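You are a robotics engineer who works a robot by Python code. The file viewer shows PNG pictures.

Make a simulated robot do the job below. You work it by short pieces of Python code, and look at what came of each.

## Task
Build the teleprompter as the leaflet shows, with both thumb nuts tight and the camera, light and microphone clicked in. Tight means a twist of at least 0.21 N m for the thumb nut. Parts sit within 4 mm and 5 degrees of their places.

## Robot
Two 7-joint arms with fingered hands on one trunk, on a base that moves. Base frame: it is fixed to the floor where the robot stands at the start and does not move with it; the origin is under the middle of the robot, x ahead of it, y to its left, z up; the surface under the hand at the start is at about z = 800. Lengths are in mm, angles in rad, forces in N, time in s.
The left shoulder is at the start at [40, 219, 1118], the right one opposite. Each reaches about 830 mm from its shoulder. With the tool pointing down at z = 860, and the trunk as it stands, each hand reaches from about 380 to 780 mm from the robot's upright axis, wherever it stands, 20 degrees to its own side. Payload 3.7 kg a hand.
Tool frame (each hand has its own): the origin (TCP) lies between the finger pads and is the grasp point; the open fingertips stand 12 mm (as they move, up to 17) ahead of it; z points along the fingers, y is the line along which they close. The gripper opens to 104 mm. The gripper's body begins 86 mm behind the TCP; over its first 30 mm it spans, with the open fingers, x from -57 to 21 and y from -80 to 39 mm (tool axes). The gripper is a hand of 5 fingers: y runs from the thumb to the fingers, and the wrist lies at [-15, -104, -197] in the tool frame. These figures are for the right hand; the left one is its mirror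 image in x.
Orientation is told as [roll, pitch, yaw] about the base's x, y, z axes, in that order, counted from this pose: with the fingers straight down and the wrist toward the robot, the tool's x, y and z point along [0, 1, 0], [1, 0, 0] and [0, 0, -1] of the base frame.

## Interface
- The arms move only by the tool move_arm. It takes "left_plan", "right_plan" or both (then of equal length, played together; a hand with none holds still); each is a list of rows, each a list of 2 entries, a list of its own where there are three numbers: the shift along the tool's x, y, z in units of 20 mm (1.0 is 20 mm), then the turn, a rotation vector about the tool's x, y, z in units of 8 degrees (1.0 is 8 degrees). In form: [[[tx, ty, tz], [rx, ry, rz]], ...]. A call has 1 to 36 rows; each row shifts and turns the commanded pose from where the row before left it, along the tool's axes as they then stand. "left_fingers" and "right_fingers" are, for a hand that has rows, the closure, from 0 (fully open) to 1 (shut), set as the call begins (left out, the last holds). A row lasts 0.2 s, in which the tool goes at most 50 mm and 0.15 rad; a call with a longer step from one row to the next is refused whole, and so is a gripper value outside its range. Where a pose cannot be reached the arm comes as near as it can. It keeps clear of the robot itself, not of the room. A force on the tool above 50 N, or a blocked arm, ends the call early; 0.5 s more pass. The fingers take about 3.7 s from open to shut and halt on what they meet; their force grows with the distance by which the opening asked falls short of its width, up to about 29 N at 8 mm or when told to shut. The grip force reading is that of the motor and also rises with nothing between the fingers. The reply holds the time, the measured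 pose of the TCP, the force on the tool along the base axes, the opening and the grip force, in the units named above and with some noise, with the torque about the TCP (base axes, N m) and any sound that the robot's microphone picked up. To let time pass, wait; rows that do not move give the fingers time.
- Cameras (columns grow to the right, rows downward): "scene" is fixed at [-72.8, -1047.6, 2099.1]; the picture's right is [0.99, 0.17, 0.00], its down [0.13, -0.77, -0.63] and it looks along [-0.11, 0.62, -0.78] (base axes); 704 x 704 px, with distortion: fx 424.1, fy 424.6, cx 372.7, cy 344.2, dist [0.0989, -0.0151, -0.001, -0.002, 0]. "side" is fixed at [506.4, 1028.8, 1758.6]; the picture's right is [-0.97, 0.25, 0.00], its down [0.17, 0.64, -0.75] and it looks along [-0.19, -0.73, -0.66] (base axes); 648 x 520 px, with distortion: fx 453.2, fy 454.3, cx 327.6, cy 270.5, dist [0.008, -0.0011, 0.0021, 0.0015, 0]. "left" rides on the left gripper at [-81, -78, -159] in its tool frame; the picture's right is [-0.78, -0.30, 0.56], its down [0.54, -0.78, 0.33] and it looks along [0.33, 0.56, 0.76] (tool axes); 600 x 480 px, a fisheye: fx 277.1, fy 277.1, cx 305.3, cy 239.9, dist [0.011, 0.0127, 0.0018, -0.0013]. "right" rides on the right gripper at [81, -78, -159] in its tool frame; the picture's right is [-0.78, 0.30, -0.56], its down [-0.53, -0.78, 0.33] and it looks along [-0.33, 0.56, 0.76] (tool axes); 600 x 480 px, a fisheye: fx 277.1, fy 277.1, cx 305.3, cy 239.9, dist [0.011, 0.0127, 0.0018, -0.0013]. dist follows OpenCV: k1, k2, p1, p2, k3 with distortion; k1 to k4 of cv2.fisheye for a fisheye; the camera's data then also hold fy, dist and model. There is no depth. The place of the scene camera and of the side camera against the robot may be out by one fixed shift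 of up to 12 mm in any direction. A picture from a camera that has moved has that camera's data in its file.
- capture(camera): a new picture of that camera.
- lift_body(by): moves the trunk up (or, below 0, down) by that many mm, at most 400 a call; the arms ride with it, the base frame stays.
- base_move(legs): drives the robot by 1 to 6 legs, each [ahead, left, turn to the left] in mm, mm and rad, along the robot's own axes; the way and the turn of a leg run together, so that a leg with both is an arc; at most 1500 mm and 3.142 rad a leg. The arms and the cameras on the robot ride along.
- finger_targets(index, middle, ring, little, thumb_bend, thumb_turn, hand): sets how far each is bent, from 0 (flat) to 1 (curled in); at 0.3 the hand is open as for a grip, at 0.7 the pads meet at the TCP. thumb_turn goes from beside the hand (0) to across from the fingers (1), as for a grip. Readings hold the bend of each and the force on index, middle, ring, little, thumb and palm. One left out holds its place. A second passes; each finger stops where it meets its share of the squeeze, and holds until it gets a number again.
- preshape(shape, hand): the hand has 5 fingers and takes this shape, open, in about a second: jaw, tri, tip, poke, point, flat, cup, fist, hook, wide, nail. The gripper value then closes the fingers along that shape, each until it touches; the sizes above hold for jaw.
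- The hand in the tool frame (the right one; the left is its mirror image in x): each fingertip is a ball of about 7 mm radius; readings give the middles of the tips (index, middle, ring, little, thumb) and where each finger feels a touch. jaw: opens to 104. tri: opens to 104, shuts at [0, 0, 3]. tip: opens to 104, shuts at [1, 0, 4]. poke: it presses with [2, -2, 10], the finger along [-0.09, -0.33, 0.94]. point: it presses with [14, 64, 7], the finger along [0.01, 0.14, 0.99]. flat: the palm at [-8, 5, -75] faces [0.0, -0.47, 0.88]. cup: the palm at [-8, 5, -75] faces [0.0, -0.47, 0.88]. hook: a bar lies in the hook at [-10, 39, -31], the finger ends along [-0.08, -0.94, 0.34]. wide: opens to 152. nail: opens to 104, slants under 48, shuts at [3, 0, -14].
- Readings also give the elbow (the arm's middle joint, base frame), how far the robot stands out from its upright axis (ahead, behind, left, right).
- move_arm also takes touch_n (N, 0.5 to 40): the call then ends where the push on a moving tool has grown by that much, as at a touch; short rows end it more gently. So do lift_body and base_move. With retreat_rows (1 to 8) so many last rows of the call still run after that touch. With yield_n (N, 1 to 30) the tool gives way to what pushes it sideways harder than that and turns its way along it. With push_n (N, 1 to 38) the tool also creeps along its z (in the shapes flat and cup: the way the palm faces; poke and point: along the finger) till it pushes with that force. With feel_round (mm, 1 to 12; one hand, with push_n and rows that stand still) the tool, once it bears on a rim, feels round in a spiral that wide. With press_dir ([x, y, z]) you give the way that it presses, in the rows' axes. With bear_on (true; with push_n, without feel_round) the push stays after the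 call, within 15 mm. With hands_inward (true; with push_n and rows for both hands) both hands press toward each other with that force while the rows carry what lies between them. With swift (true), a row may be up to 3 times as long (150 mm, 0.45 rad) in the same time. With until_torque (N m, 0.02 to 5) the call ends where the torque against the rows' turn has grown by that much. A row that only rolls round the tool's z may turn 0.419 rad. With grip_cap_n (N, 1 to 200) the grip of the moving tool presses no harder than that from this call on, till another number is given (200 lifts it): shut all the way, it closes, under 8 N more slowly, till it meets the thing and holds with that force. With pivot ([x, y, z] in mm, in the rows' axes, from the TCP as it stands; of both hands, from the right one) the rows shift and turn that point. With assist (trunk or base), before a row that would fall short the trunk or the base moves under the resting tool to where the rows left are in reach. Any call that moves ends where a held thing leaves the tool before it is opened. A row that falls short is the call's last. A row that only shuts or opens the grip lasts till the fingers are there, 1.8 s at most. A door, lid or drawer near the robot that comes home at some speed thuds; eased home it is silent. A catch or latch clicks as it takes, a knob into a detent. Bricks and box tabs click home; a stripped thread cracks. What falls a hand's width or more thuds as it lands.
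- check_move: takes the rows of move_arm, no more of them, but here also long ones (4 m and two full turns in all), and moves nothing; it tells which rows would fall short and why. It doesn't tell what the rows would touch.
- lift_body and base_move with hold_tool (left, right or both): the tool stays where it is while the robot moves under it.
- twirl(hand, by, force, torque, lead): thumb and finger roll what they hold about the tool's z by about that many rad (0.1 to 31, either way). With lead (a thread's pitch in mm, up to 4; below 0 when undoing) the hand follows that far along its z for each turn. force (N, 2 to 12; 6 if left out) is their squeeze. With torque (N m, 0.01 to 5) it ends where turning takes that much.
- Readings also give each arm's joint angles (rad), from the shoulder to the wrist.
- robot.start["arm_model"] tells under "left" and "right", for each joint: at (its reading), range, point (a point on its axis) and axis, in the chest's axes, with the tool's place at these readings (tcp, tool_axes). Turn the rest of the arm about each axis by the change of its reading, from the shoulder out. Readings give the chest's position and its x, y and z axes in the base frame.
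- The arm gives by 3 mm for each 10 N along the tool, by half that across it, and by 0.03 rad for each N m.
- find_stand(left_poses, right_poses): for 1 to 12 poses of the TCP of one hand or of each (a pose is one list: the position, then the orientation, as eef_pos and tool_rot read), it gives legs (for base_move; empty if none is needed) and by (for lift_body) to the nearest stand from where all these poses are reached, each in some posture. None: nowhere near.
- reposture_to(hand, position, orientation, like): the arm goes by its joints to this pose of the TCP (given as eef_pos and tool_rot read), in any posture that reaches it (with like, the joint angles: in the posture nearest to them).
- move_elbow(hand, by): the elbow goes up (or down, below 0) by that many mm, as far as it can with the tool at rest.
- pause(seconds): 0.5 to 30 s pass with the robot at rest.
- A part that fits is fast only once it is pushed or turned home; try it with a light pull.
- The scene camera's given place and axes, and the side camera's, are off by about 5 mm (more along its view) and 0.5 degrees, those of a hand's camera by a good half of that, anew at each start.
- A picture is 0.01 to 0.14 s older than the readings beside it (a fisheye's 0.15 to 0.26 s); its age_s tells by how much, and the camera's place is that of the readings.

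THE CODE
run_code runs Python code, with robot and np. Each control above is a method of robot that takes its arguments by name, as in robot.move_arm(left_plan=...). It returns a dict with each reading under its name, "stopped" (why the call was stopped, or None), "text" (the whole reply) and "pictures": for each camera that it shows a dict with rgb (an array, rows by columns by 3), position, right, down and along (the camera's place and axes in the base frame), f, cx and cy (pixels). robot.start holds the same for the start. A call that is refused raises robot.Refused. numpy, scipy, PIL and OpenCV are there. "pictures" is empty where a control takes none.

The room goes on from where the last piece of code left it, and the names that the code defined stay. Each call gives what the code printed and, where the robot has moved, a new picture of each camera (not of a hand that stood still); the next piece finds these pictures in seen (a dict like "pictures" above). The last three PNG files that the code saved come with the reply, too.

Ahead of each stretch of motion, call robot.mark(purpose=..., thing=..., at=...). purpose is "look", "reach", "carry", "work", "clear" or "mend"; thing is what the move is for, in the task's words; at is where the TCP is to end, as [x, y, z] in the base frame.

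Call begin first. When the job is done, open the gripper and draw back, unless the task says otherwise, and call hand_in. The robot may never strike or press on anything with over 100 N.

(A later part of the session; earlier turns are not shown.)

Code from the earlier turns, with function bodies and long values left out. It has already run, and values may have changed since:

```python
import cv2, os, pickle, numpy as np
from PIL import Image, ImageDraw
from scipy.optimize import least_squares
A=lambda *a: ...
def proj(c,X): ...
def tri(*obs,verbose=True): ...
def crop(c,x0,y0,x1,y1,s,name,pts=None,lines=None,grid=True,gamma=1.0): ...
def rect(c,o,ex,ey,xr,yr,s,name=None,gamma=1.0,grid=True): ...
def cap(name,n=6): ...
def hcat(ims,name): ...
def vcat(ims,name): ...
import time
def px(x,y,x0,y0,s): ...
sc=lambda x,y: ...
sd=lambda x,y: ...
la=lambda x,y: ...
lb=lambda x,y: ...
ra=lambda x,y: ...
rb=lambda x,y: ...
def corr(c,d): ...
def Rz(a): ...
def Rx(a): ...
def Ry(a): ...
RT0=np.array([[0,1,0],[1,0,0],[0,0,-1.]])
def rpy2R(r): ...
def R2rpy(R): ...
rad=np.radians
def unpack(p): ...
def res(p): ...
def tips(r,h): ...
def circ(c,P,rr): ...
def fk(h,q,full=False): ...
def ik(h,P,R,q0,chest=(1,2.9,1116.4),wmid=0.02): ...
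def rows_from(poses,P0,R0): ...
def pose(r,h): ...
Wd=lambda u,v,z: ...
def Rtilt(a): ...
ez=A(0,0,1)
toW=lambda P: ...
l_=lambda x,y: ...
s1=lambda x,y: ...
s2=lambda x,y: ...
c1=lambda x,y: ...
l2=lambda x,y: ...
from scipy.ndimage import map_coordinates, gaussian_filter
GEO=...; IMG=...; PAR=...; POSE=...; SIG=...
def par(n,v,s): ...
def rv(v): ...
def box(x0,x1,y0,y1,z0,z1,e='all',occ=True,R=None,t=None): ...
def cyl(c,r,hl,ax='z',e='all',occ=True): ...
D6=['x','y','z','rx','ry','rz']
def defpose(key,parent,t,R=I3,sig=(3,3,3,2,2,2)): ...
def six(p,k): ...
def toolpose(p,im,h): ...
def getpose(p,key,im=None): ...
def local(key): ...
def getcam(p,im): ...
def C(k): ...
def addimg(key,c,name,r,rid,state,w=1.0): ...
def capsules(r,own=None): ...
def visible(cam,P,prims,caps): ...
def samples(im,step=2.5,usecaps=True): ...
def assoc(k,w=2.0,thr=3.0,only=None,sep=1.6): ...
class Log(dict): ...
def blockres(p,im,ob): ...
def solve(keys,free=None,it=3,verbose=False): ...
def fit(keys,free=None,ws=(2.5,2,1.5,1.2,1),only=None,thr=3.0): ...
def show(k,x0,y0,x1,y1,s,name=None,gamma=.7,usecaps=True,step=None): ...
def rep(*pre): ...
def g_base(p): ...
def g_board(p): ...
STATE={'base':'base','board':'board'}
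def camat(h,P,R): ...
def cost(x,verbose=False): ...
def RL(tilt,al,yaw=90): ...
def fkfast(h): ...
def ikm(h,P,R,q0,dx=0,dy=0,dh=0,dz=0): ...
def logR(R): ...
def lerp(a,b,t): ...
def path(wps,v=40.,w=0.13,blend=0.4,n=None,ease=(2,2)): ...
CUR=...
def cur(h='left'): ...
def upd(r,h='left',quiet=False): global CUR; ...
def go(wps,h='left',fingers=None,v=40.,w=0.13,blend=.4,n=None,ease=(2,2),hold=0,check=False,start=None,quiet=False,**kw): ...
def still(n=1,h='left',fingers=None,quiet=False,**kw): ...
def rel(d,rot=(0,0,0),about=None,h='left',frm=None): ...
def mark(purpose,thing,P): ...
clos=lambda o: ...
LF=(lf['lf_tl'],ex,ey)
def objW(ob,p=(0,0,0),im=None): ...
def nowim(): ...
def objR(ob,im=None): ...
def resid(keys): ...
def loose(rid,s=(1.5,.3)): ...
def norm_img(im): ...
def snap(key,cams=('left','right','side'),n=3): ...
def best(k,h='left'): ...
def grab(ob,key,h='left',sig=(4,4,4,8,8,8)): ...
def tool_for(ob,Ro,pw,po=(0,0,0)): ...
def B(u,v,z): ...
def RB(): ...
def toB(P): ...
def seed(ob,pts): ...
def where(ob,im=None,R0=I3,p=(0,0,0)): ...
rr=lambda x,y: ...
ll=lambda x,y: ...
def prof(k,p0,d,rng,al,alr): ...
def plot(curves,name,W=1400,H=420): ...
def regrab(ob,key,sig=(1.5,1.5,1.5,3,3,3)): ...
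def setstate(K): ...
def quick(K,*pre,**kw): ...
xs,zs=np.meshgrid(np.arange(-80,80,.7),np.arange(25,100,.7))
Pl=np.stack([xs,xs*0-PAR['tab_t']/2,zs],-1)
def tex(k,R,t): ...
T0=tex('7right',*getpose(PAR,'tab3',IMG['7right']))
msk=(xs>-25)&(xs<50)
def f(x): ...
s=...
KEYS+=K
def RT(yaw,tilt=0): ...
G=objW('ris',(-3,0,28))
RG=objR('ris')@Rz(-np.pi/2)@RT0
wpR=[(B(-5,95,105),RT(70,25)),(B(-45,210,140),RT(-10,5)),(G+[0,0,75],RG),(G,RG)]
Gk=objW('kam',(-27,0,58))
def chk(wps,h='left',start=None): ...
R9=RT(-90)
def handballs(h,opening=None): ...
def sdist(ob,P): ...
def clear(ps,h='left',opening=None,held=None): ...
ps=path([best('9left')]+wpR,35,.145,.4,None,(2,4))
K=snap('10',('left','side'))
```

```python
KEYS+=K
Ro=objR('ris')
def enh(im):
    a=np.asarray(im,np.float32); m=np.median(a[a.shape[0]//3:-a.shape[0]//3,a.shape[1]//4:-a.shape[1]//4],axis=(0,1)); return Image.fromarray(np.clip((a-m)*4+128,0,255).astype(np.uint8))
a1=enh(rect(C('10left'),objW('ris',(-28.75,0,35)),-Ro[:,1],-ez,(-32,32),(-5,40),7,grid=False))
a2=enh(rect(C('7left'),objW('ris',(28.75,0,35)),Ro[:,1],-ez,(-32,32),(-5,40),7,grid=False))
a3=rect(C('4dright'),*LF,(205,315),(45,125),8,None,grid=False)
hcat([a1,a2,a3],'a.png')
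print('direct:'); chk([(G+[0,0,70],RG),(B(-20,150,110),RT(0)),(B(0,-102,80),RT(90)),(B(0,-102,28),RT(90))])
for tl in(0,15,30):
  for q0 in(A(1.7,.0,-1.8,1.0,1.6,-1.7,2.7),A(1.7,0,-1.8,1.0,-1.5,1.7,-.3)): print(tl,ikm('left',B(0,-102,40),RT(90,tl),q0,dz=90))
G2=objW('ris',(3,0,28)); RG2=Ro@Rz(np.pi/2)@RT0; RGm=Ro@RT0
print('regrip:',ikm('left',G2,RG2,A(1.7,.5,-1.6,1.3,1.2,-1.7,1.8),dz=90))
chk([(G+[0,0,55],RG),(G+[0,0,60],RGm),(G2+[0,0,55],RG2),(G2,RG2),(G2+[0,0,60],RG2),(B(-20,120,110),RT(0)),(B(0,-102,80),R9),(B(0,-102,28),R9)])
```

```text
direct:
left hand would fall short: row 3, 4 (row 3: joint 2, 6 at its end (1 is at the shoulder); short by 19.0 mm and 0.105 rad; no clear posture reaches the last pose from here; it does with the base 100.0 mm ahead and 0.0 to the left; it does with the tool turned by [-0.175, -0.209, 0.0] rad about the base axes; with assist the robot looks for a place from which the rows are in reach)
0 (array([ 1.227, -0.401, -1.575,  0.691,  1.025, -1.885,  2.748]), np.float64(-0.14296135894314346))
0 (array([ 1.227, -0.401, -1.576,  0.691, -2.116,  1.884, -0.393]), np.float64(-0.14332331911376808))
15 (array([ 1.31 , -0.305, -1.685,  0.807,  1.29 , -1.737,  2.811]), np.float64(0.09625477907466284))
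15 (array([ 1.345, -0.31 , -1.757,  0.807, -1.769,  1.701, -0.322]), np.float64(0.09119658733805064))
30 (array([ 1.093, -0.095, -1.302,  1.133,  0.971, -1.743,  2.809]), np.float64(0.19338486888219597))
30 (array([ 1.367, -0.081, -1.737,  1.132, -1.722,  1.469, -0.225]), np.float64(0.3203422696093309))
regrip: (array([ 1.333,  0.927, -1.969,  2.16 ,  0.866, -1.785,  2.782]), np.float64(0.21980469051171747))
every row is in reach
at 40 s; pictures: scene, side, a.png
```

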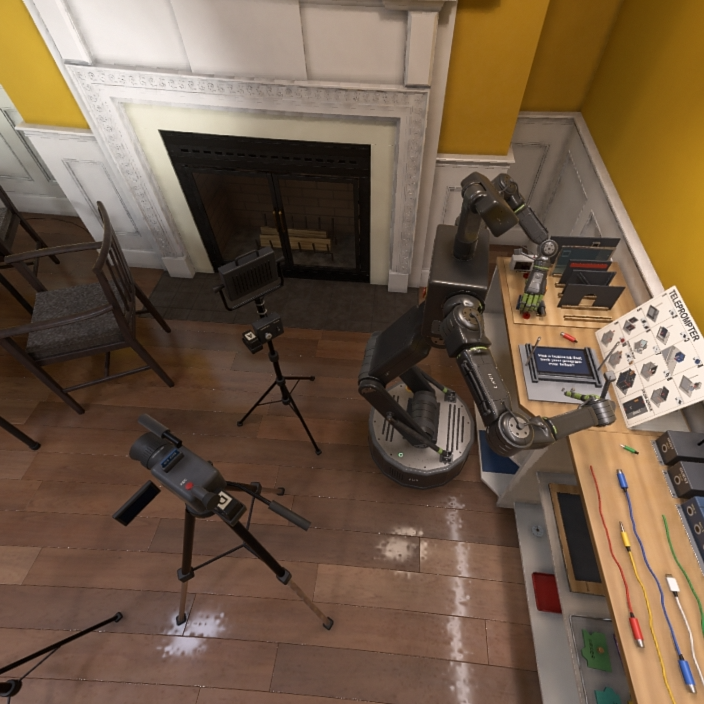

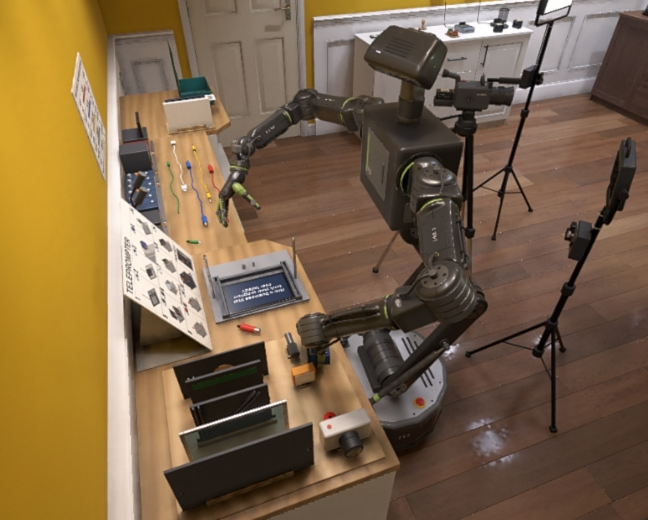

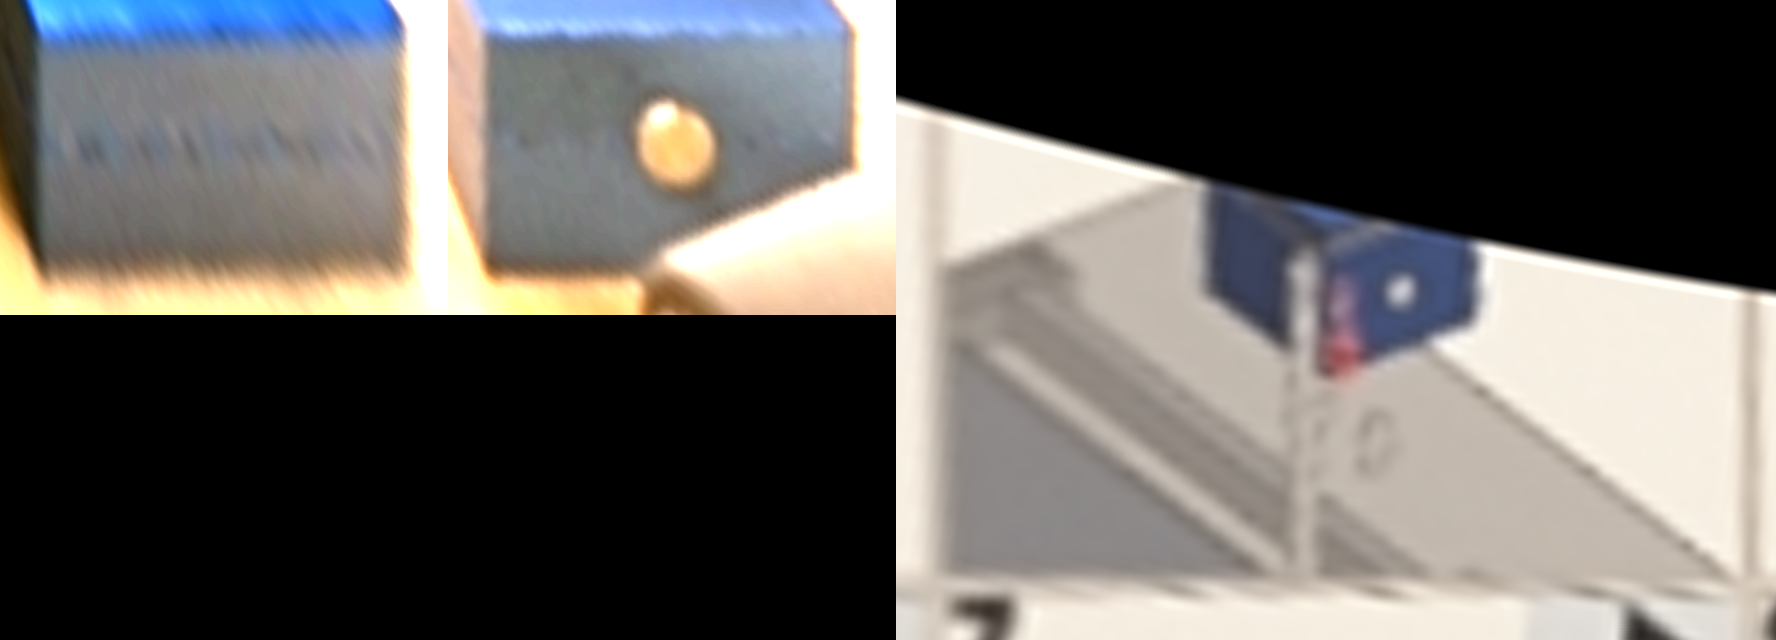

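```python
fit(KEYS,ws=(2,1.5,1,1)); rep('cam_l','cam_r','base','ris','nut','n10l')
Ro=objR('ris'); G2=objW('ris',(2.5,0,28)); RG2=Ro@Rz(np.pi/2)@RT0
st=best('10left')
wp=[(st[0]+[0,0,50],st[1]),(G2+[0,0,66],Ro@RT0),(G2+[0,0,56],RG2),(G2,RG2)]
ps=path([st]+wp,20,.145,.35,None,(1,3)); clear(ps,opening=70)
```

```text
fit (35622, 0.15463466218958502, 0.8964219531269771)
cam_left.x 1.90(0.25), cam_left.y -0.15(0.22), cam_left.z -1.76(0.35), cam_left.rx 0.10(0.05), cam_left.ry 0.15(0.05), cam_left.rz -0.22(0.03)
cam_right.x 0.56(0.43), cam_right.y 1.19(0.35), cam_right.z 11.26(0.45), cam_right.rx -0.16(0.07), cam_right.ry 0.24(0.06), cam_right.rz -0.32(0.04)
base.x 1.46(0.22), base.y -1.61(0.24), base.z -1.23(0.33), base.rz -0.06(0.04)
ris_w 57.49(0.09), ris_d 53.37(0.10), ris_h 35.16(0.11), ris_ro 21.64(0.06), ris_ri 19.41(0.11), ris_rh 6.09(0.20), ris0.x -0.01(0.24), ris0.y -1.92(0.19), ris0.rz -0.09(0.08)
nut_r 13.98(0.05), nut_h 14.79(0.12), nut_i 3.74(0.06), nut10.x 0.04(0.24), nut10.y -1.68(0.19), nut20.x -0.31(0.28), nut20.y -0.88(0.29), nut_z0 4.64(0.16)
n10l.x -0.24(0.33), n10l.y -0.27(0.29), n10l.z 0.25(0.20), n10l.rx -0.01(0.03), n10l.ry 0.03(0.04), n10l.rz -0.04(0.02)
hand clearance: board 16.5@28, ris 6.6@28, nut1 6.3@28, li 4.0@28, mic 22.4@0 of 29
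at 40 s; pictures: none, as the robot has not moved
```

```python
mark('mend','camera riser',G2)
go(wp,start=st,v=20,w=.145,blend=.35,ease=(1,3),fingers=clos(68))
print(toB(cur()[0])-toB(G2))
mark('reach','camera riser',G2)
still(1,fingers=1.0)
print(CUR['left_fingertips'])
```

```text
left t 46.5 W [-89.8 308.4 833.7] rot [-0.007, -0.002, 1.398] F [-0.3  0.5 -0.7] T [0.03 0.01 0.  ] open 68.9 grip 0.1 ff [0.0, 0.0, 0.1, 0.0, 0.0, 0.0] 
   q [1.337, 0.932, -1.983, 2.169, 0.852, -1.782, 2.789] chest [3.4, 0.2, 1207.8] stop None
    ["left joints allow a turn about the tool's z of: [1.92, -0.349]"]
[-0.807  0.259 -1.246]
left t 48.2 W [-89.7 308.6 834. ] rot [-0.007, -0.002, 1.396] F [-0.6  0.9  0.9] T [-0.03  0.03 -0.03] open 41.9 grip 29.0 ff [15.2, 8.8, 3.6, 0.0, 27.6, 0.1] 
   q [1.337, 0.932, -1.983, 2.171, 0.852, -1.782, 2.789] chest [3.3, 0.2, 1207.8] stop None
    ['left_mean force: [0.0, 0.08, -0.24]', 'left_touch: [[-4.2, 27.3, 3.7], [11.1, 26.1, 4.0], [27.2, 24.4, 0.5], -, [-1.1, -27.8, 3.4]]', 'right_mean force: [-0.16, 0.12, -0.01]', "left joints allow a turn about the tool's z of: [1.92, -0.349]"]
[[-5.4, 31.1, 4.1], [10.9, 30.3, 4.0], [26.9, 30.5, 0.3], [43.1, 26.0, -11.8], [-0.5, -31.9, 3.2]]
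at 48 s; pictures: scene, left, side
```

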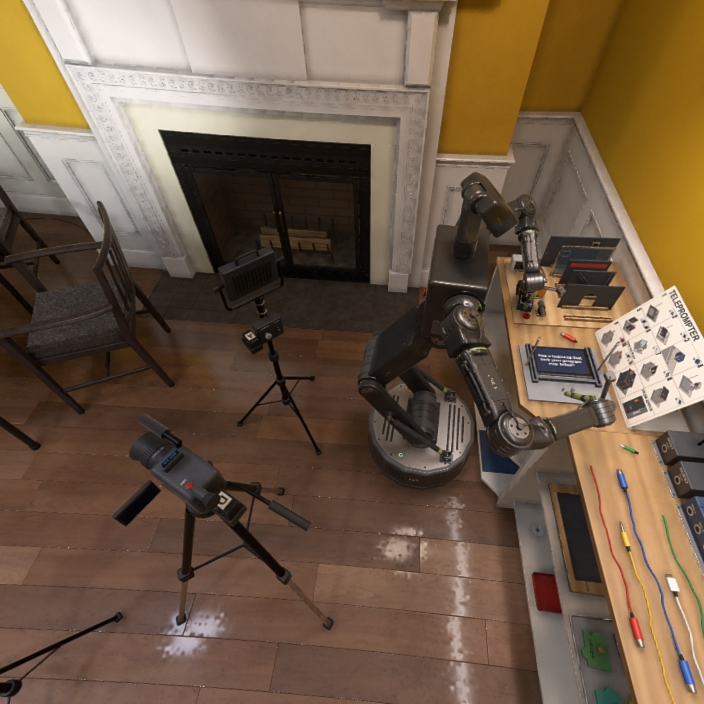

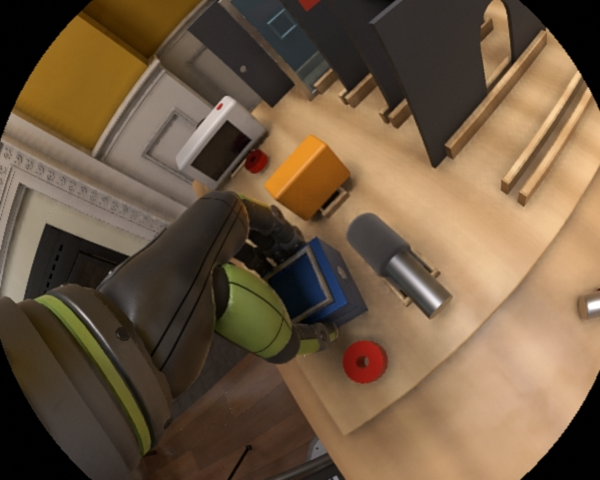

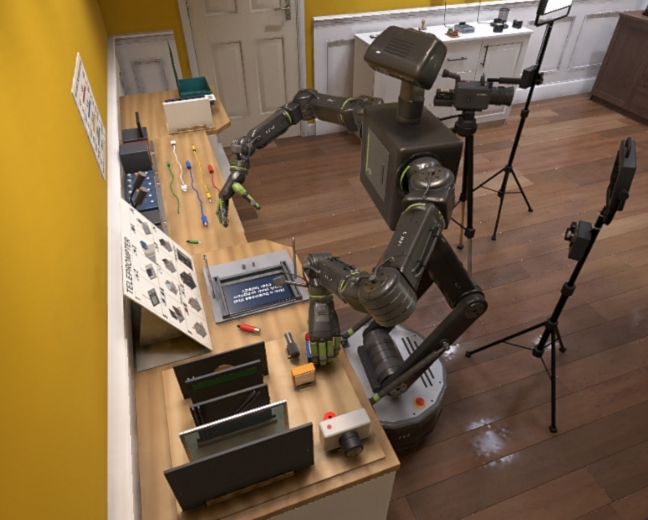

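```python
grab('ris','ris1',sig=(1,1,.7,1,1,2))
K=snap('11',('left',)); quick(K,'ris1'); KEYS+=K
st=best('11left')
Rr=RB()@Rz(np.pi)
tg=tool_for('ris',Rr,B(0,PAR['B_pv'],21))
wp=[(st[0]+[0,0,60],st[1]),(B(-30,150,105),RT(-10)),(B(0,-60,85),tg[1]),tg]
ps=path([st]+wp,30,.14,.45,None,(2,3)); clear(ps[2:],held='ris')
mark('carry','camera riser',tg[0]-[0,0,21])
go(wp,start=st,v=30,w=.14,blend=.45,ease=(2,3),hold=3)
K=snap('12'); regrab('ris','ris2',(.7,.7,.7,1.5,1.5,1.5)); setstate(K); quick(K,'ris2'); where('ris','12left',Rz(np.pi))
hcat([show('12left',240,200,400,370,4.5),show('12right',160,210,290,340,6,usecaps=False)],'a.png')
```

```text
fit (1205, 0.29038250136674415, 0.05615161524570364)
11left board 141 0.37, back 114 0.42, green 24 0.60, red 40 0.42, glass 5 0.11, lid 37 0.14, ris 211 0.21, nut1 121 0.20, nut2 78 0.21, li 142 0.27, mic 167 0.28, kam 125 0.48
ris1.x -0.24(0.15), ris1.y -0.22(0.21), ris1.z -0.71(0.43), ris1.rx -0.02(0.17), ris1.ry -0.12(0.19), ris1.rz -1.76(0.20)
n11l.x 0.34(0.03), n11l.y -0.34(0.06), n11l.z -0.48(0.08), n11l.rx -0.01(0.02), n11l.ry 0.00(0.03), n11l.rz -0.02(0.02)
n11r.x 0.00(0.40), n11r.y 0.00(0.40), n11r.z 0.00(0.40), n11r.rx 0.00(0.05), n11r.ry 0.00(0.05), n11r.rz 0.00(0.05)
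hand clearance: base 22.2@24, nut1 59.6@0, li 34.2@0, mic 39.0@3, tabin 44.7@24, otherhand 51.6@24 of 25
ris clearance: base 7.9@24, board 57.6@0, nut1 45.0@0, li 38.9@0, mic 20.9@1, tabin 38.1@22 of 25
left t 55.1 W [   3.5 -104.1  860.1] rot [-0.006, -0.003, -1.511] F [-0.  -0.5 -1.8] T [-0.03  0.01 -0.02] open 40.9 grip 29.0 ff [15.8, 9.1, 4.5, 0.0, 29.3, 0.0] 
   q [1.459, 0.169, -1.911, 1.304, 1.939, -0.609, -0.606] chest [3.6, -2.6, 1207.4] stop None
    ['left_mean force: [-0.03, -0.34, -2.17]', 'left_touch: [[-7.3, 26.2, 4.2], [11.1, 26.1, 3.8], [27.6, 25.9, 0.2], -, [0.4, -27.9, 2.3]]', 'right_mean force: [-0.09, -0.19, 0.07]', "left joints allow a turn about the tool's z of: [1.047, -0.175]"]
fit (2288, 0.18157649373758467, 0.14416913625181732)
12left base 1289 0.17, ris 227 0.35
12right base 610 0.18, board 39 0.32, back 7 0.04, ris 18 0.12, nut1 41 0.19, li 7 0.15, mic 32 0.18
12side base 328 0.16, board 179 0.10, back 44 0.07, green 67 0.10, red 80 0.07, glass 112 0.08, lid 172 0.08, ris 18 0.13, nut1 33 0.15, nut2 19 0.20, li 38 0.15, mic 20 0.27, kam 138 0.16
ris2.x 0.94(0.12), ris2.y -0.14(0.20), ris2.z 0.24(0.20), ris2.rx 0.17(0.26), ris2.ry -0.57(0.20), ris2.rz 2.12(0.14)
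n12l.x 0.03(0.06), n12l.y -1.57(0.04), n12l.z 0.81(0.08), n12l.rx 0.03(0.04), n12l.ry -0.04(0.04), n12l.rz -0.02(0.02)
n12r.x 0.11(0.12), n12r.y -0.24(0.10), n12r.z -0.44(0.17), n12r.rx -0.01(0.03), n12r.ry -0.02(0.03), n12r.rz -0.06(0.02)
ris at B [   3.61 -102.75   24.06] rot [ 0.04  0.59 -1.98]
at 55 s; pictures: scene, left, side, a.png
```

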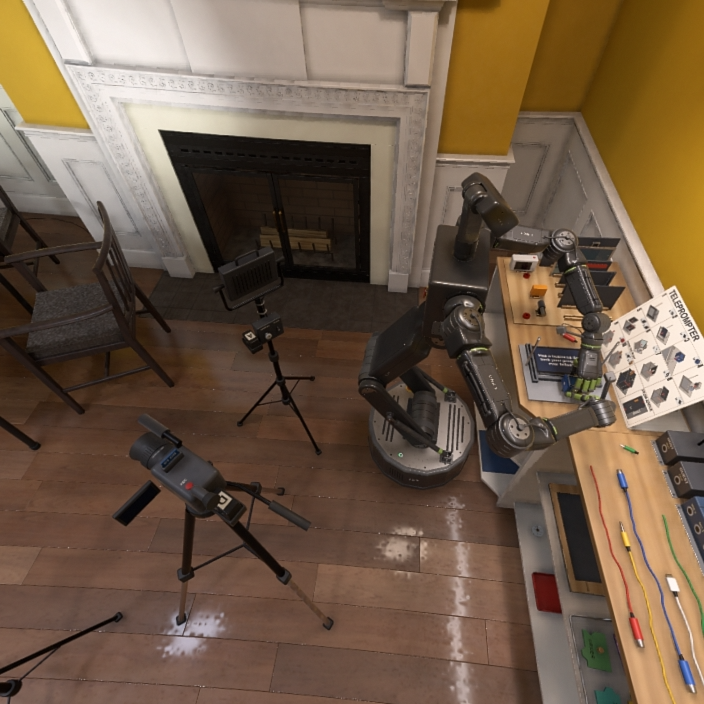

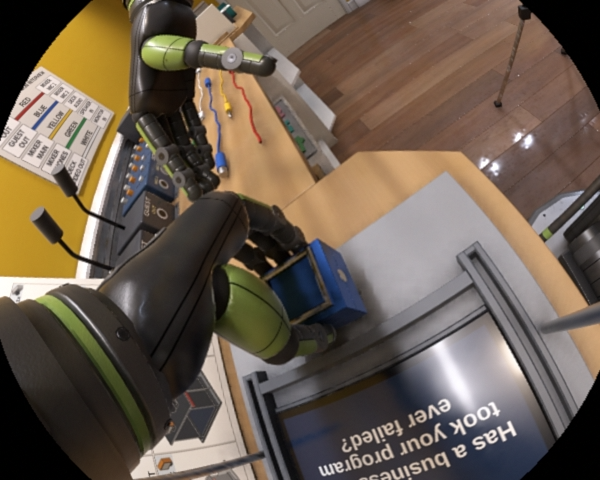

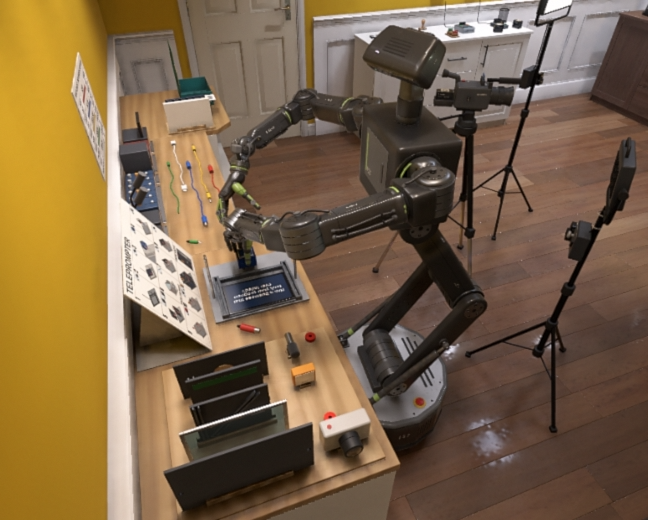

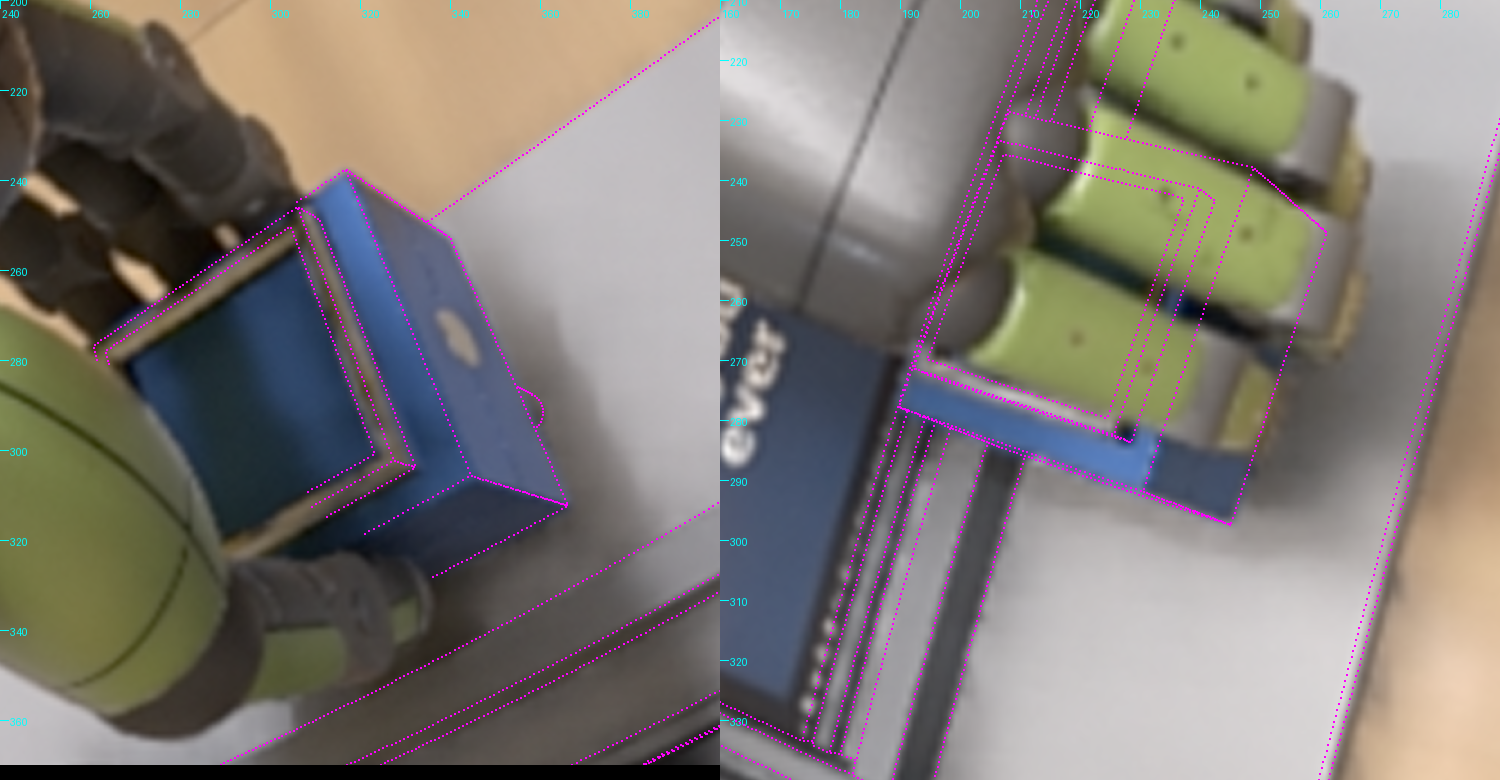

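```python
KEYS+=K; fit(KEYS,ws=(2,1.5,1,1)); rep('cam_l','cam_r','base','n12','n11l'); where('ris','12left',Rz(np.pi)); resid(K+['11left'])
t1=tool_for('ris',Rr,B(0,PAR['B_pv'],16.5)); t2=tool_for('ris',Rr,B(0,PAR['B_pv'],-1.5))
go([t1,t2],start=best('12left'),v=3.5,w=.02,blend=.2,touch_n=5,ease=(0,1),hold=2)
print(toB(objW('ris')))
```

```text
fit (39983, 0.15485389754059387, 1.8088675969347792)
cam_left.x 2.00(0.20), cam_left.y -0.31(0.17), cam_left.z -1.30(0.28), cam_left.rx 0.07(0.04), cam_left.ry 0.17(0.04), cam_left.rz -0.21(0.03)
cam_right.x 0.03(0.36), cam_right.y 1.18(0.30), cam_right.z 11.75(0.39), cam_right.rx -0.15(0.06), cam_right.ry 0.24(0.06), cam_right.rz -0.33(0.04)
base.x 1.46(0.16), base.y -1.23(0.18), base.z -1.25(0.28), base.rz -0.04(0.03)
n12l.x 0.09(0.28), n12l.y -0.91(0.28), n12l.z 0.80(0.17), n12l.rx 0.03(0.04), n12l.ry -0.02(0.04), n12l.rz -0.01(0.02), n12r.x 0.08(0.19), n12r.y -0.18(0.18), n12r.z -0.43(0.22), n12r.rx -0.00(0.03), n12r.ry -0.01(0.03), n12r.rz -0.06(0.03)
n11l.x 0.31(0.18), n11l.y -0.35(0.21), n11l.z -0.50(0.17), n11l.rx -0.00(0.03), n11l.ry 0.03(0.04), n11l.rz -0.02(0.03)
ris at B [   3.56 -102.79   23.91] rot [-0.57  0.48 -1.9 ]
12left base 1287 0.14, ris 229 0.23
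12right base 609 0.18, board 39 0.30, back 6 0.05, ris 18 0.13, nut1 41 0.19, li 7 0.13, mic 32 0.19
12side base 313 0.16, board 179 0.11, back 44 0.07, green 67 0.11, red 80 0.07, glass 112 0.08, lid 169 0.08, ris 19 0.16, nut1 33 0.12, nut2 19 0.17, li 36 0.15, mic 20 0.27, kam 137 0.19
11left board 141 0.33, back 115 0.26, green 29 0.41, red 41 0.33, glass 5 0.06, lid 37 0.14, ris 219 0.20, nut1 121 0.17, nut2 76 0.19, li 143 0.20, mic 166 0.19, kam 134 0.54
left t 57.4 W [  -0.6 -104.6  836.9] rot [-0.001, 0.001, -1.481] F [ 1.9 -2.1  1.4] T [ 0.02  0.06 -0.01] open 40.9 grip 29.4 ff [15.6, 9.7, 4.1, 0.0, 29.5, 0.1] 
   q [1.428, 0.154, -1.948, 1.295, 1.883, -0.553, -0.546] chest [3.4, -3.0, 1207.4] stop None
    ['left_mean force: [2.07, -2.34, 1.37]', 'left_touch: [[-6.8, 25.5, 3.6], [10.8, 25.9, 4.4], [27.9, 24.3, -0.1], -, [-0.9, -27.6, 2.7]]', 'right_mean force: [-0.29, -0.06, -0.1]', "left joints allow a turn about the tool's z of: [0.873, 0.0]"]
[   0.503 -102.933   -0.576]
at 57 s; pictures: scene, left, side
```

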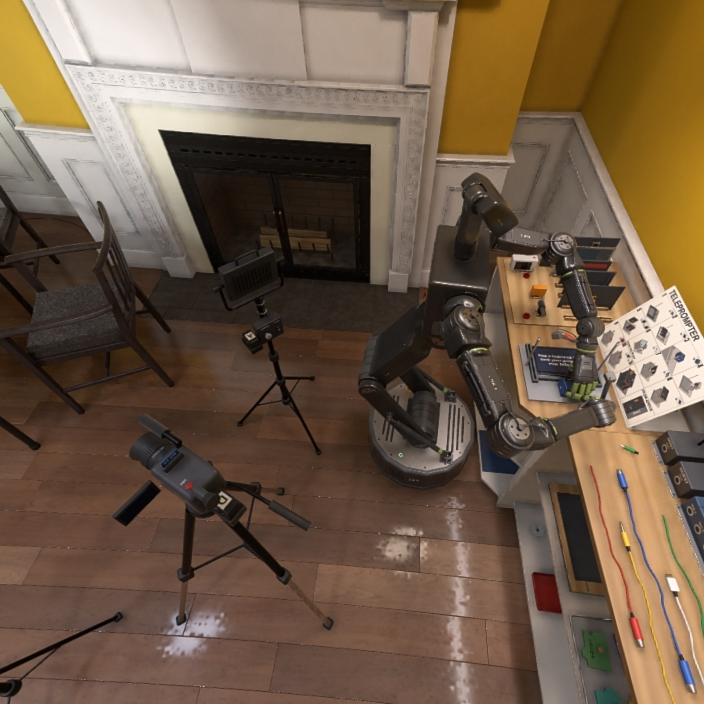

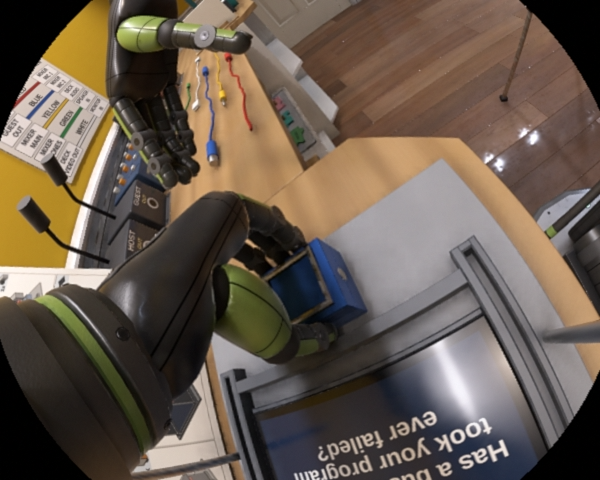

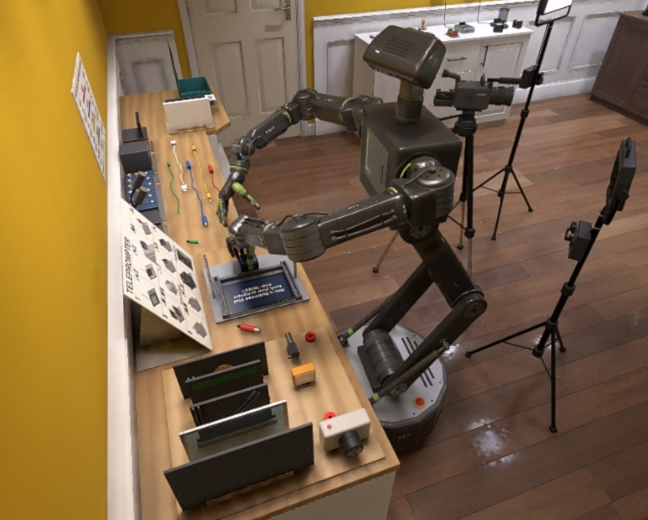

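```python
K=snap('13'); regrab('ris','ris3',(.7,.7,.7,1.5,1.5,1.5)); setstate(K); quick(K,'ris3'); where('ris','13left',Rz(np.pi)); KEYS+=K
def placed(ob,key,k,sig=(1,1,1,1,1,1)):
    im=IMG[k] if k else None
    defpose(key,STATE['base'],toB(objW(ob,im=im)),RB().T@objR(ob,im),sig); STATE[ob]=key
placed('ris','ris4','13left')
assert abs(toB(objW('ris'))[2])<1.5
st=best('13left')
Gk=objW('kam',(-27,0,59)); Rk=objR('kam')@Rz(-np.pi/2)@RT0
wp=[(st[0]+[0,0,60],st[1]),(B(-30,200,125),Rk),(Gk+[0,0,70],Rk),(Gk+[0,0,28],Rk)]
ps=path([st]+wp,45,.14,.45,None,(2,3)); clear(ps+[(Gk,Rk)],opening=66)
mark('clear','camera riser',wp[0][0])
still(1,fingers=clos(66))
mark('reach','camera',Gk)
go(wp,start=st,v=45,w=.14,blend=.45,ease=(2,3),hold=3)
K=snap('14'); quick(K,'ris4','kam0'); where('ris',None,Rz(np.pi)); KEYS+=K
hcat([show('14left',200,180,420,400,3.5),show('14right',170,220,280,320,7)],'a.png')
```

```text
fit (2344, 0.15818114268641412, 0.13404525279836854)
13left base 1324 0.15, ris 190 0.17
13right base 710 0.17, board 21 0.45, back 23 0.09, green 6 0.06, lid 3 0.08, ris 36 0.18, nut1 17 0.15
13side base 334 0.18, board 179 0.12, back 44 0.08, green 68 0.11, red 80 0.07, glass 112 0.08, lid 170 0.07, ris 14 0.18, nut1 33 0.11, nut2 19 0.19, li 35 0.17, mic 20 0.29, kam 139 0.18
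ris3.x -0.32(0.13), ris3.y 0.41(0.19), ris3.z -0.03(0.21), ris3.rx -0.20(0.25), ris3.ry 0.17(0.23), ris3.rz -1.23(0.14)
n13l.x -0.38(0.05), n13l.y 0.69(0.03), n13l.z 0.59(0.08), n13l.rx 0.04(0.04), n13l.ry -0.05(0.04), n13l.rz 0.00(0.02)
n13r.x 0.33(0.12), n13r.y -0.54(0.10), n13r.z 0.07(0.17), n13r.rx -0.00(0.03), n13r.ry 0.01(0.03), n13r.rz -0.04(0.02)
ris at B [  -0.61 -102.38   -0.05] rot [-0.38 -0.06  1.11]
hand clearance: base 15.4@0, board 47.5@20, back 55.1@12, lid 53.6@20, ris 5.9@0, nut2 36.6@20, kam 2.8@20, tabin 34.5@0, otherhand 43.2@1 of 21
left t 59.3 W [  -1.8 -109.4  838.4] rot [0.0, 0.0, -1.479] F [ 0.4 -7.9  1.4] T [-0.03 -0.01 -0.01] open 68.1 grip 0.1 ff [0.0, 0.1, 0.0, 0.0, 10.5, 0.0] 
   q [1.429, 0.15, -1.944, 1.293, 1.885, -0.555, -0.545] chest [3.6, -3.4, 1207.1] stop None
    ['left_mean force: [0.95, -4.09, 0.54]', 'left_touch: [-, -, -, -, [-3.0, -40.0, 9.4]]', 'right_mean force: [-0.03, -0.18, 0.1]', "left joints allow a turn about the tool's z of: [1.047, 0.0]"]
left t 64.8 W [-100.9  543.4  892.2] rot [-0.001, 0.002, -1.468] F [-0.8 -0.   0.6] T [-0.02  0.02  0.03] open 67.1 grip 0.1 ff [0.1, 0.1, 0.0, 0.0, 0.0, 0.1] 
   q [1.468, 1.564, -1.876, 1.264, 2.335, -1.388, -1.981] chest [0.4, 0.8, 1208.0] stop None
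    ['left_mean force: [0.0, 0.04, 0.04]', 'right_mean force: [-0.04, 0.07, -0.28]', "left joints allow a turn about the tool's z of: [1.571, -1.396]"]
fit (2898, 0.22234921848683759, 0.027895473401140347)
14left base 333 0.30, board 184 0.13, back 13 0.20, green 65 0.31, lid 68 0.27, ris 31 0.32, nut1 57 0.18, nut2 39 0.10, li 27 0.26, mic 39 0.21, kam 199 0.45
14right base 1080 0.20, board 112 0.22, back 64 0.14, green 5 0.08, red 1 0.43, glass 50 0.27, lid 99 0.10, ris 158 0.24, nut1 32 0.19, nut2 9 0.13, li 34 0.29, mic 37 0.29, kam 39 0.39
14side base 379 0.17, board 156 0.10, back 44 0.08, green 67 0.11, red 80 0.07, glass 112 0.08, lid 169 0.08, ris 14 0.17, nut1 33 0.12, nut2 20 0.21, li 36 0.17, mic 20 0.24, kam 109 0.26
ris4.x 0.18(0.20), ris4.y 0.11(0.42), ris4.z -1.62(0.36), ris4.rx 0.13(0.60), ris4.ry 0.17(0.38), ris4.rz -1.34(0.22)
kam0.x -0.91(0.12), kam0.y -2.16(0.12), kam0.rz 0.34(0.16)
n14l.x 0.51(0.12), n14l.y 2.97(0.11), n14l.z 0.50(0.17), n14l.rx -0.02(0.02), n14l.ry -0.00(0.04), n14l.rz -0.03(0.02)
n14r.x 0.52(0.10), n14r.y -0.15(0.09), n14r.z 0.45(0.15), n14r.rx 0.01(0.02), n14r.ry 0.01(0.03), n14r.rz -0.03(0.01)
ris at B [  -0.43 -102.27   -1.67] rot [-0.25  0.11 -0.23]
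at 65 s; pictures: scene, left, side, a.png
```

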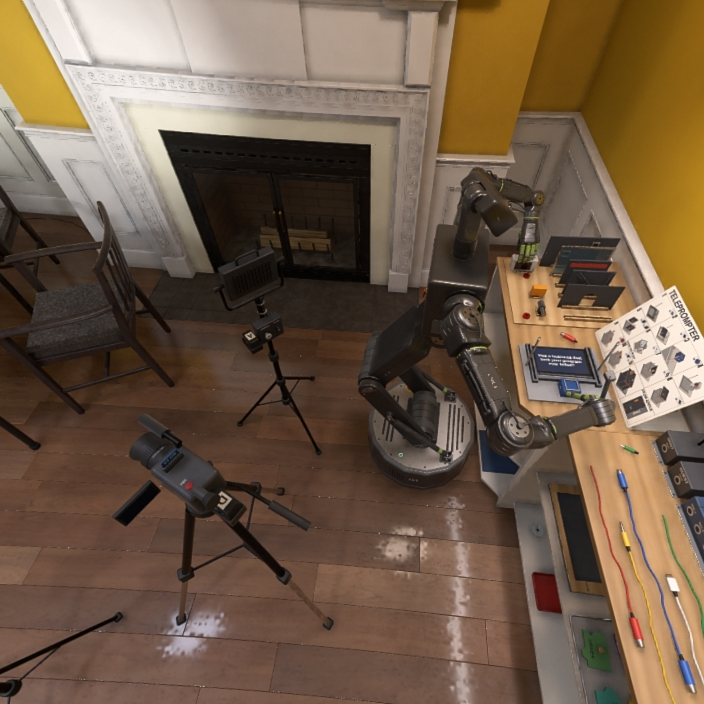

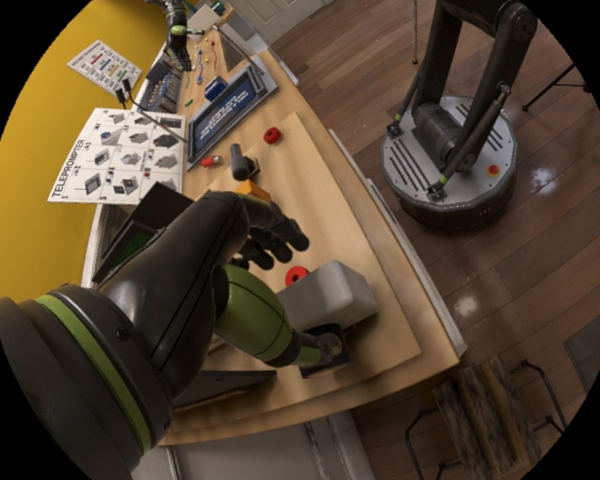

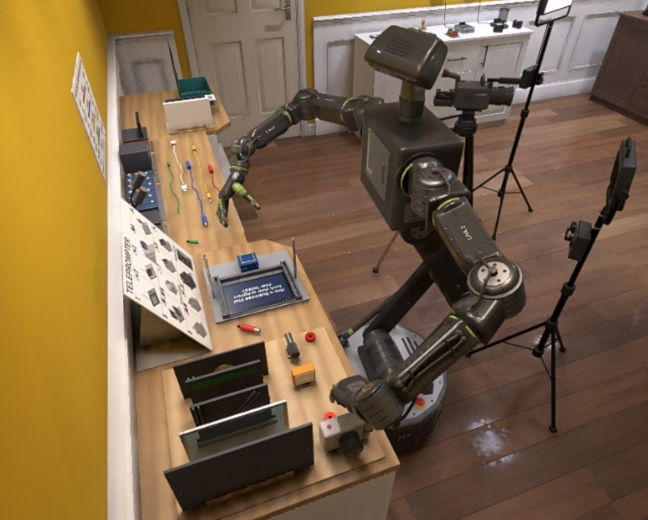

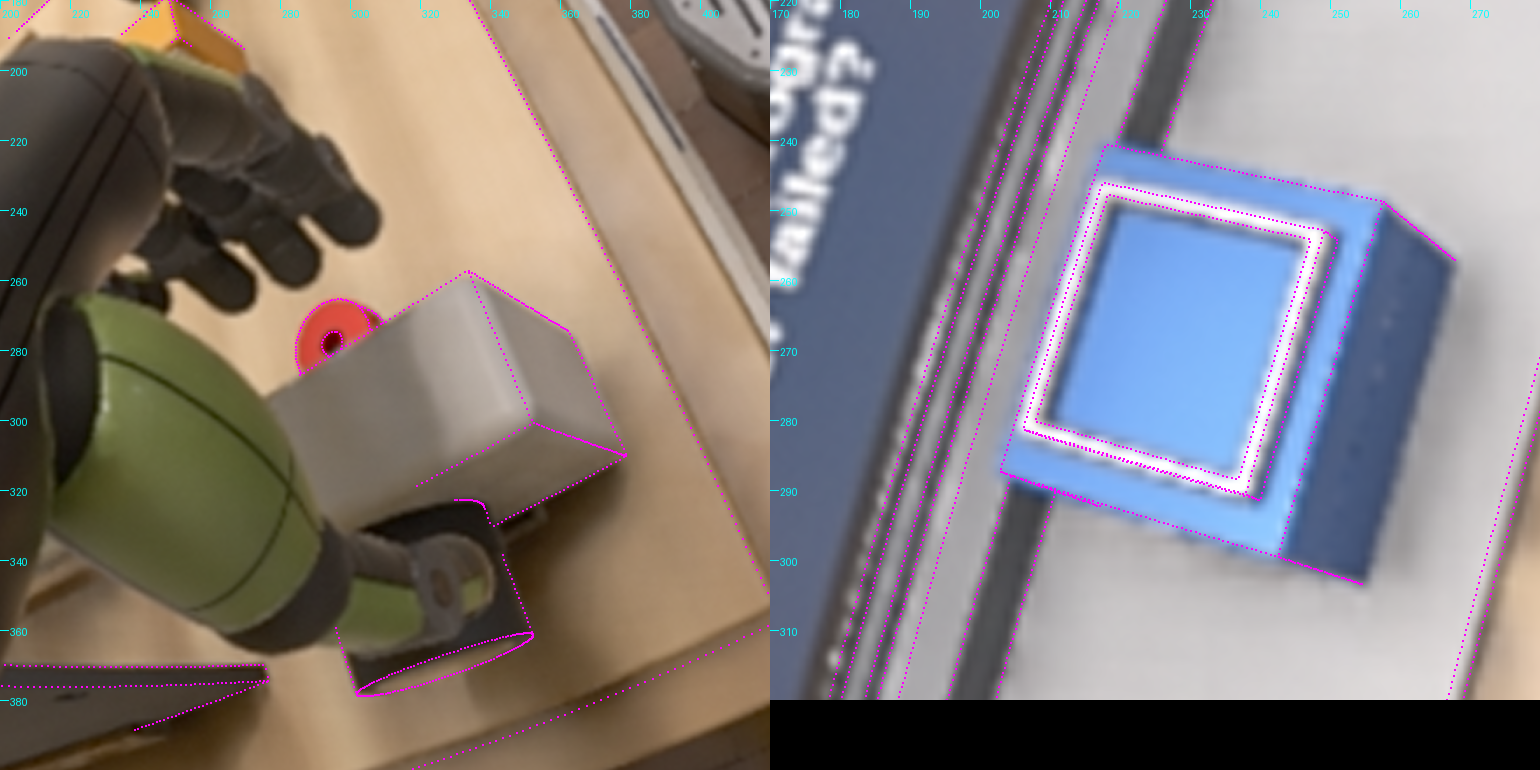

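```python
for d in('z','rx','ry'): SIG['ris4.'+d]=0
POSE['ris4']=('base',A(0,-102.3,0),Rz(np.pi))
for d in D6: PAR['ris4.'+d]=0
t0=time.time(); fit(KEYS,ws=(3,2,1.5,1,1)); print(time.time()-t0); rep('cam_','f_','base','board','n14','B_','ris_','ris4','kam'); resid(K)
print([(k,round(PAR[k],1)) for k in PAR if k[0]=='n' and k[1].isdigit() and SIG[k]==.4 and abs(PAR[k])>.8])
print(toB(best('14left')[0]),toB(objW('kam',(-27,0,59))))
```

```text
fit (47639, 0.1525323324746498, 2.3221622713877803)
34.4306902885437
cam_left.x 1.90(0.18), cam_left.y -0.09(0.15), cam_left.z -1.38(0.26), cam_left.rx 0.07(0.04), cam_left.ry 0.17(0.04), cam_left.rz -0.24(0.03), cam_right.x 0.14(0.32), cam_right.y 0.89(0.27), cam_right.z 11.80(0.36), cam_right.rx -0.15(0.06), cam_right.ry 0.24(0.06), cam_right.rz -0.35(0.03), cam_side.x 2.61(0.61), cam_side.y 2.54(0.51), cam_side.z -5.18(1.37), cam_side.rx -0.06(0.05), cam_side.ry -0.03(0.06), cam_side.rz -0.09(0.02), cam_scene.x 0.03(4.22), cam_scene.y -5.86(3.48), cam_scene.z 0.82(3.28), cam_scene.rx 0.19(0.11), cam_scene.ry 0.24(0.14), cam_scene.rz -0.69(0.09)
f_left -0.13(0.04), f_right -0.10(0.06), f_side 0.00(0.11), f_scene 0.00(0.15)
base.x 1.47(0.14), base.y -1.32(0.16), base.z -0.97(0.26), base.rz -0.01(0.03)
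board.z 0.18(0.26), board.rz -0.00(0.03)
n14l.x 0.45(0.26), n14l.y 1.69(0.26), n14l.z 0.27(0.21), n14l.rx -0.03(0.03), n14l.ry 0.00(0.04), n14l.rz -0.03(0.02), n14r.x 0.44(0.17), n14r.y -0.05(0.16), n14r.z 0.45(0.20), n14r.rx 0.01(0.02), n14r.ry 0.01(0.03), n14r.rz -0.02(0.02)
B_U 138.94(0.08), B_v0 -148.54(0.12), B_v1 98.56(0.10), B_t 7.15(0.87), B_ri 98.45(0.06), B_si 104.88(0.07), B_so 112.57(0.07), B_ro 118.18(0.07), B_rh 14.43(0.06), B_r0 -77.84(0.06), B_r1 95.75(0.08), B_s0 -72.63(0.09), B_s1 91.38(0.11), B_f0 90.44(0.08), B_lh 3.86(0.11), B_l1 -34.49(0.10), B_lw 5.15(0.09), B_b1 -55.04(0.06), B_b0 -65.09(0.07), B_bh 15.01(0.07), B_pv -102.04(0.09), B_pB 14.93(0.06), B_pS -17.01(0.06), B_rB 5.80(0.05), B_rS 3.89(0.05), B_ph 13.16(0.14), B_ru 127.07(0.07), B_rr 3.83(0.02), B_rt 161.74(0.11), B_rr2 3.91(0.03)
ris_w 57.34(0.07), ris_d 53.45(0.07), ris_h 35.31(0.09), ris_ro 20.74(0.06), ris_ri 18.57(0.08), ris_rh 3.77(0.13)
ris4.x -0.44(0.10), ris4.y -0.34(0.16), ris4.rz -0.42(0.19)
kam_w 105.36(0.12), kam_d 37.94(0.12), kam_z0 8.53(0.16), kam_z1 67.70(0.13), kam_lr 21.81(0.08), kam_lz 38.43(0.21), kam_ll 34.26(0.14), kam0.x -0.90(0.21), kam0.y -2.96(0.23), kam0.rz 0.19(0.08)
14left base 336 0.31, board 188 0.11, back 12 0.16, green 66 0.32, lid 112 0.40, ris 24 0.26, nut1 57 0.16, nut2 39 0.12, li 30 0.22, mic 39 0.23, kam 197 0.42
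14right base 1018 0.18, board 115 0.24, back 64 0.14, green 5 0.06, red 1 0.43, glass 50 0.27, lid 91 0.11, ris 214 0.33, nut1 32 0.19, nut2 9 0.14, li 34 0.26, mic 37 0.26, kam 39 0.42
14side base 360 0.15, board 156 0.10, back 44 0.07, green 66 0.12, red 80 0.07, glass 112 0.08, lid 168 0.08, ris 9 0.06, nut1 33 0.11, nut2 19 0.19, li 38 0.16, mic 20 0.25, kam 105 0.21
[('n12l.y', np.float64(-1.2)), ('n12l.z', np.float64(0.9)), ('n14l.y', np.float64(1.7))]
[-102.376  546.201   81.784] [-99.326 544.389  55.152]
at 65 s; pictures: none, as the robot has not moved
```

```python
for k in PAR:
    if k[0]=='n' and k[1].isdigit() and SIG[k]==.4: SIG[k]=.7
NOISE=(.7,.7,.7,.05,.05,.05)
Gk=objW('kam',(-27,0,60.5)); Rk=objR('kam')@Rz(-np.pi/2)@RT0
mark('reach','camera',Gk)
go([(Gk,Rk)],start=best('14left'),v=10,fingers=clos(54))
still(1,fingers=1.0); print(CUR['left_fingertips'])
grab('kam','kam1',sig=(1,1.5,.7,1,1,2))
K=snap('15',('left','side')); quick(K,'kam1'); where('kam','15left'); print(local('kam1'))
hcat([show('15left',220,200,420,400,3.5),show('15side',300,390,390,470,8,usecaps=False)],'a.png')
```

```text
left t 66.0 W [-95.6 540.3 867.6] rot [-0.002, 0.002, -1.468] F [-0.4  0.7 -0.5] T [-0.   -0.01  0.02] open 52.9 grip 0.1 ff [0.1, 0.0, 0.0, 0.1, 0.0, 0.1] 
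   q [1.408, 1.515, -1.906, 1.218, 2.389, -1.33, -2.037] chest [0.5, 0.8, 1208.0] stop None
    ["left joints allow a turn about the tool's z of: [1.396, -1.222]"]
left t 67.7 W [-95.3 540.2 868.1] rot [0.001, 0.005, -1.47] F [0.6 0.1 0.1] T [-0.01  0.01 -0.05] open 29.5 grip 29.0 ff [15.3, 8.6, 3.5, 1.0, 30.3, 0.1] 
   q [1.41, 1.515, -1.906, 1.218, 2.388, -1.332, -2.037] chest [0.6, 0.7, 1208.0] stop None
    ['left_mean force: [0.24, 0.06, 0.11]', 'left_touch: [[-4.8, 19.4, 4.2], [11.2, 19.3, 3.9], [27.2, 18.0, -0.9], [41.8, 16.7, -8.8], [-0.3, -21.3, 2.6]]', 'right_mean force: [0.1, 0.11, -0.12]', "left joints allow a turn about the tool's z of: [1.396, -1.222]"]
[[-5.4, 23.2, 4.1], [11.0, 23.7, 4.3], [28.3, 23.4, -0.3], [43.0, 21.2, -11.8], [-2.6, -25.2, 3.0]]
fit (1076, 0.23047516458874212, 0.09581857250454456)
15left base 297 0.23, board 203 0.15, back 16 0.27, green 26 0.21, red 7 0.09, lid 76 0.21, ris 27 0.28, nut1 56 0.13, li 57 0.26, mic 41 0.26, kam 195 0.38
15side base 382 0.17, board 156 0.10, back 44 0.07, green 67 0.09, red 80 0.08, glass 112 0.08, lid 168 0.07, ris 9 0.06, nut1 33 0.12, nut2 7 0.23, li 38 0.14, mic 20 0.26, kam 75 0.32
kam1.x 0.97(0.20), kam1.y 0.41(0.16), kam1.z 0.18(0.27), kam1.rx 0.12(0.18), kam1.ry 1.41(0.16), kam1.rz -1.92(0.11)
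n15l.x -0.11(0.11), n15l.y 0.60(0.10), n15l.z 0.03(0.16), n15l.rx -0.10(0.02), n15l.ry 0.05(0.04), n15l.rz -0.01(0.02)
n15r.x 0.00(0.70), n15r.y 0.00(0.70), n15r.z 0.00(0.70), n15r.rx 0.00(0.05), n15r.ry 0.00(0.05), n15r.rz 0.00(0.05)
kam at B [-71.94 544.72  -3.95] rot [ 0.02 -1.26  2.21]
(array([[ 0.999, -0.034, -0.024],
       [-0.034, -0.999, -0.002],
       [-0.024,  0.003, -1.   ]]), array([25.318, -2.043, 61.143]))
at 68 s; pictures: scene, left, side, a.png
```

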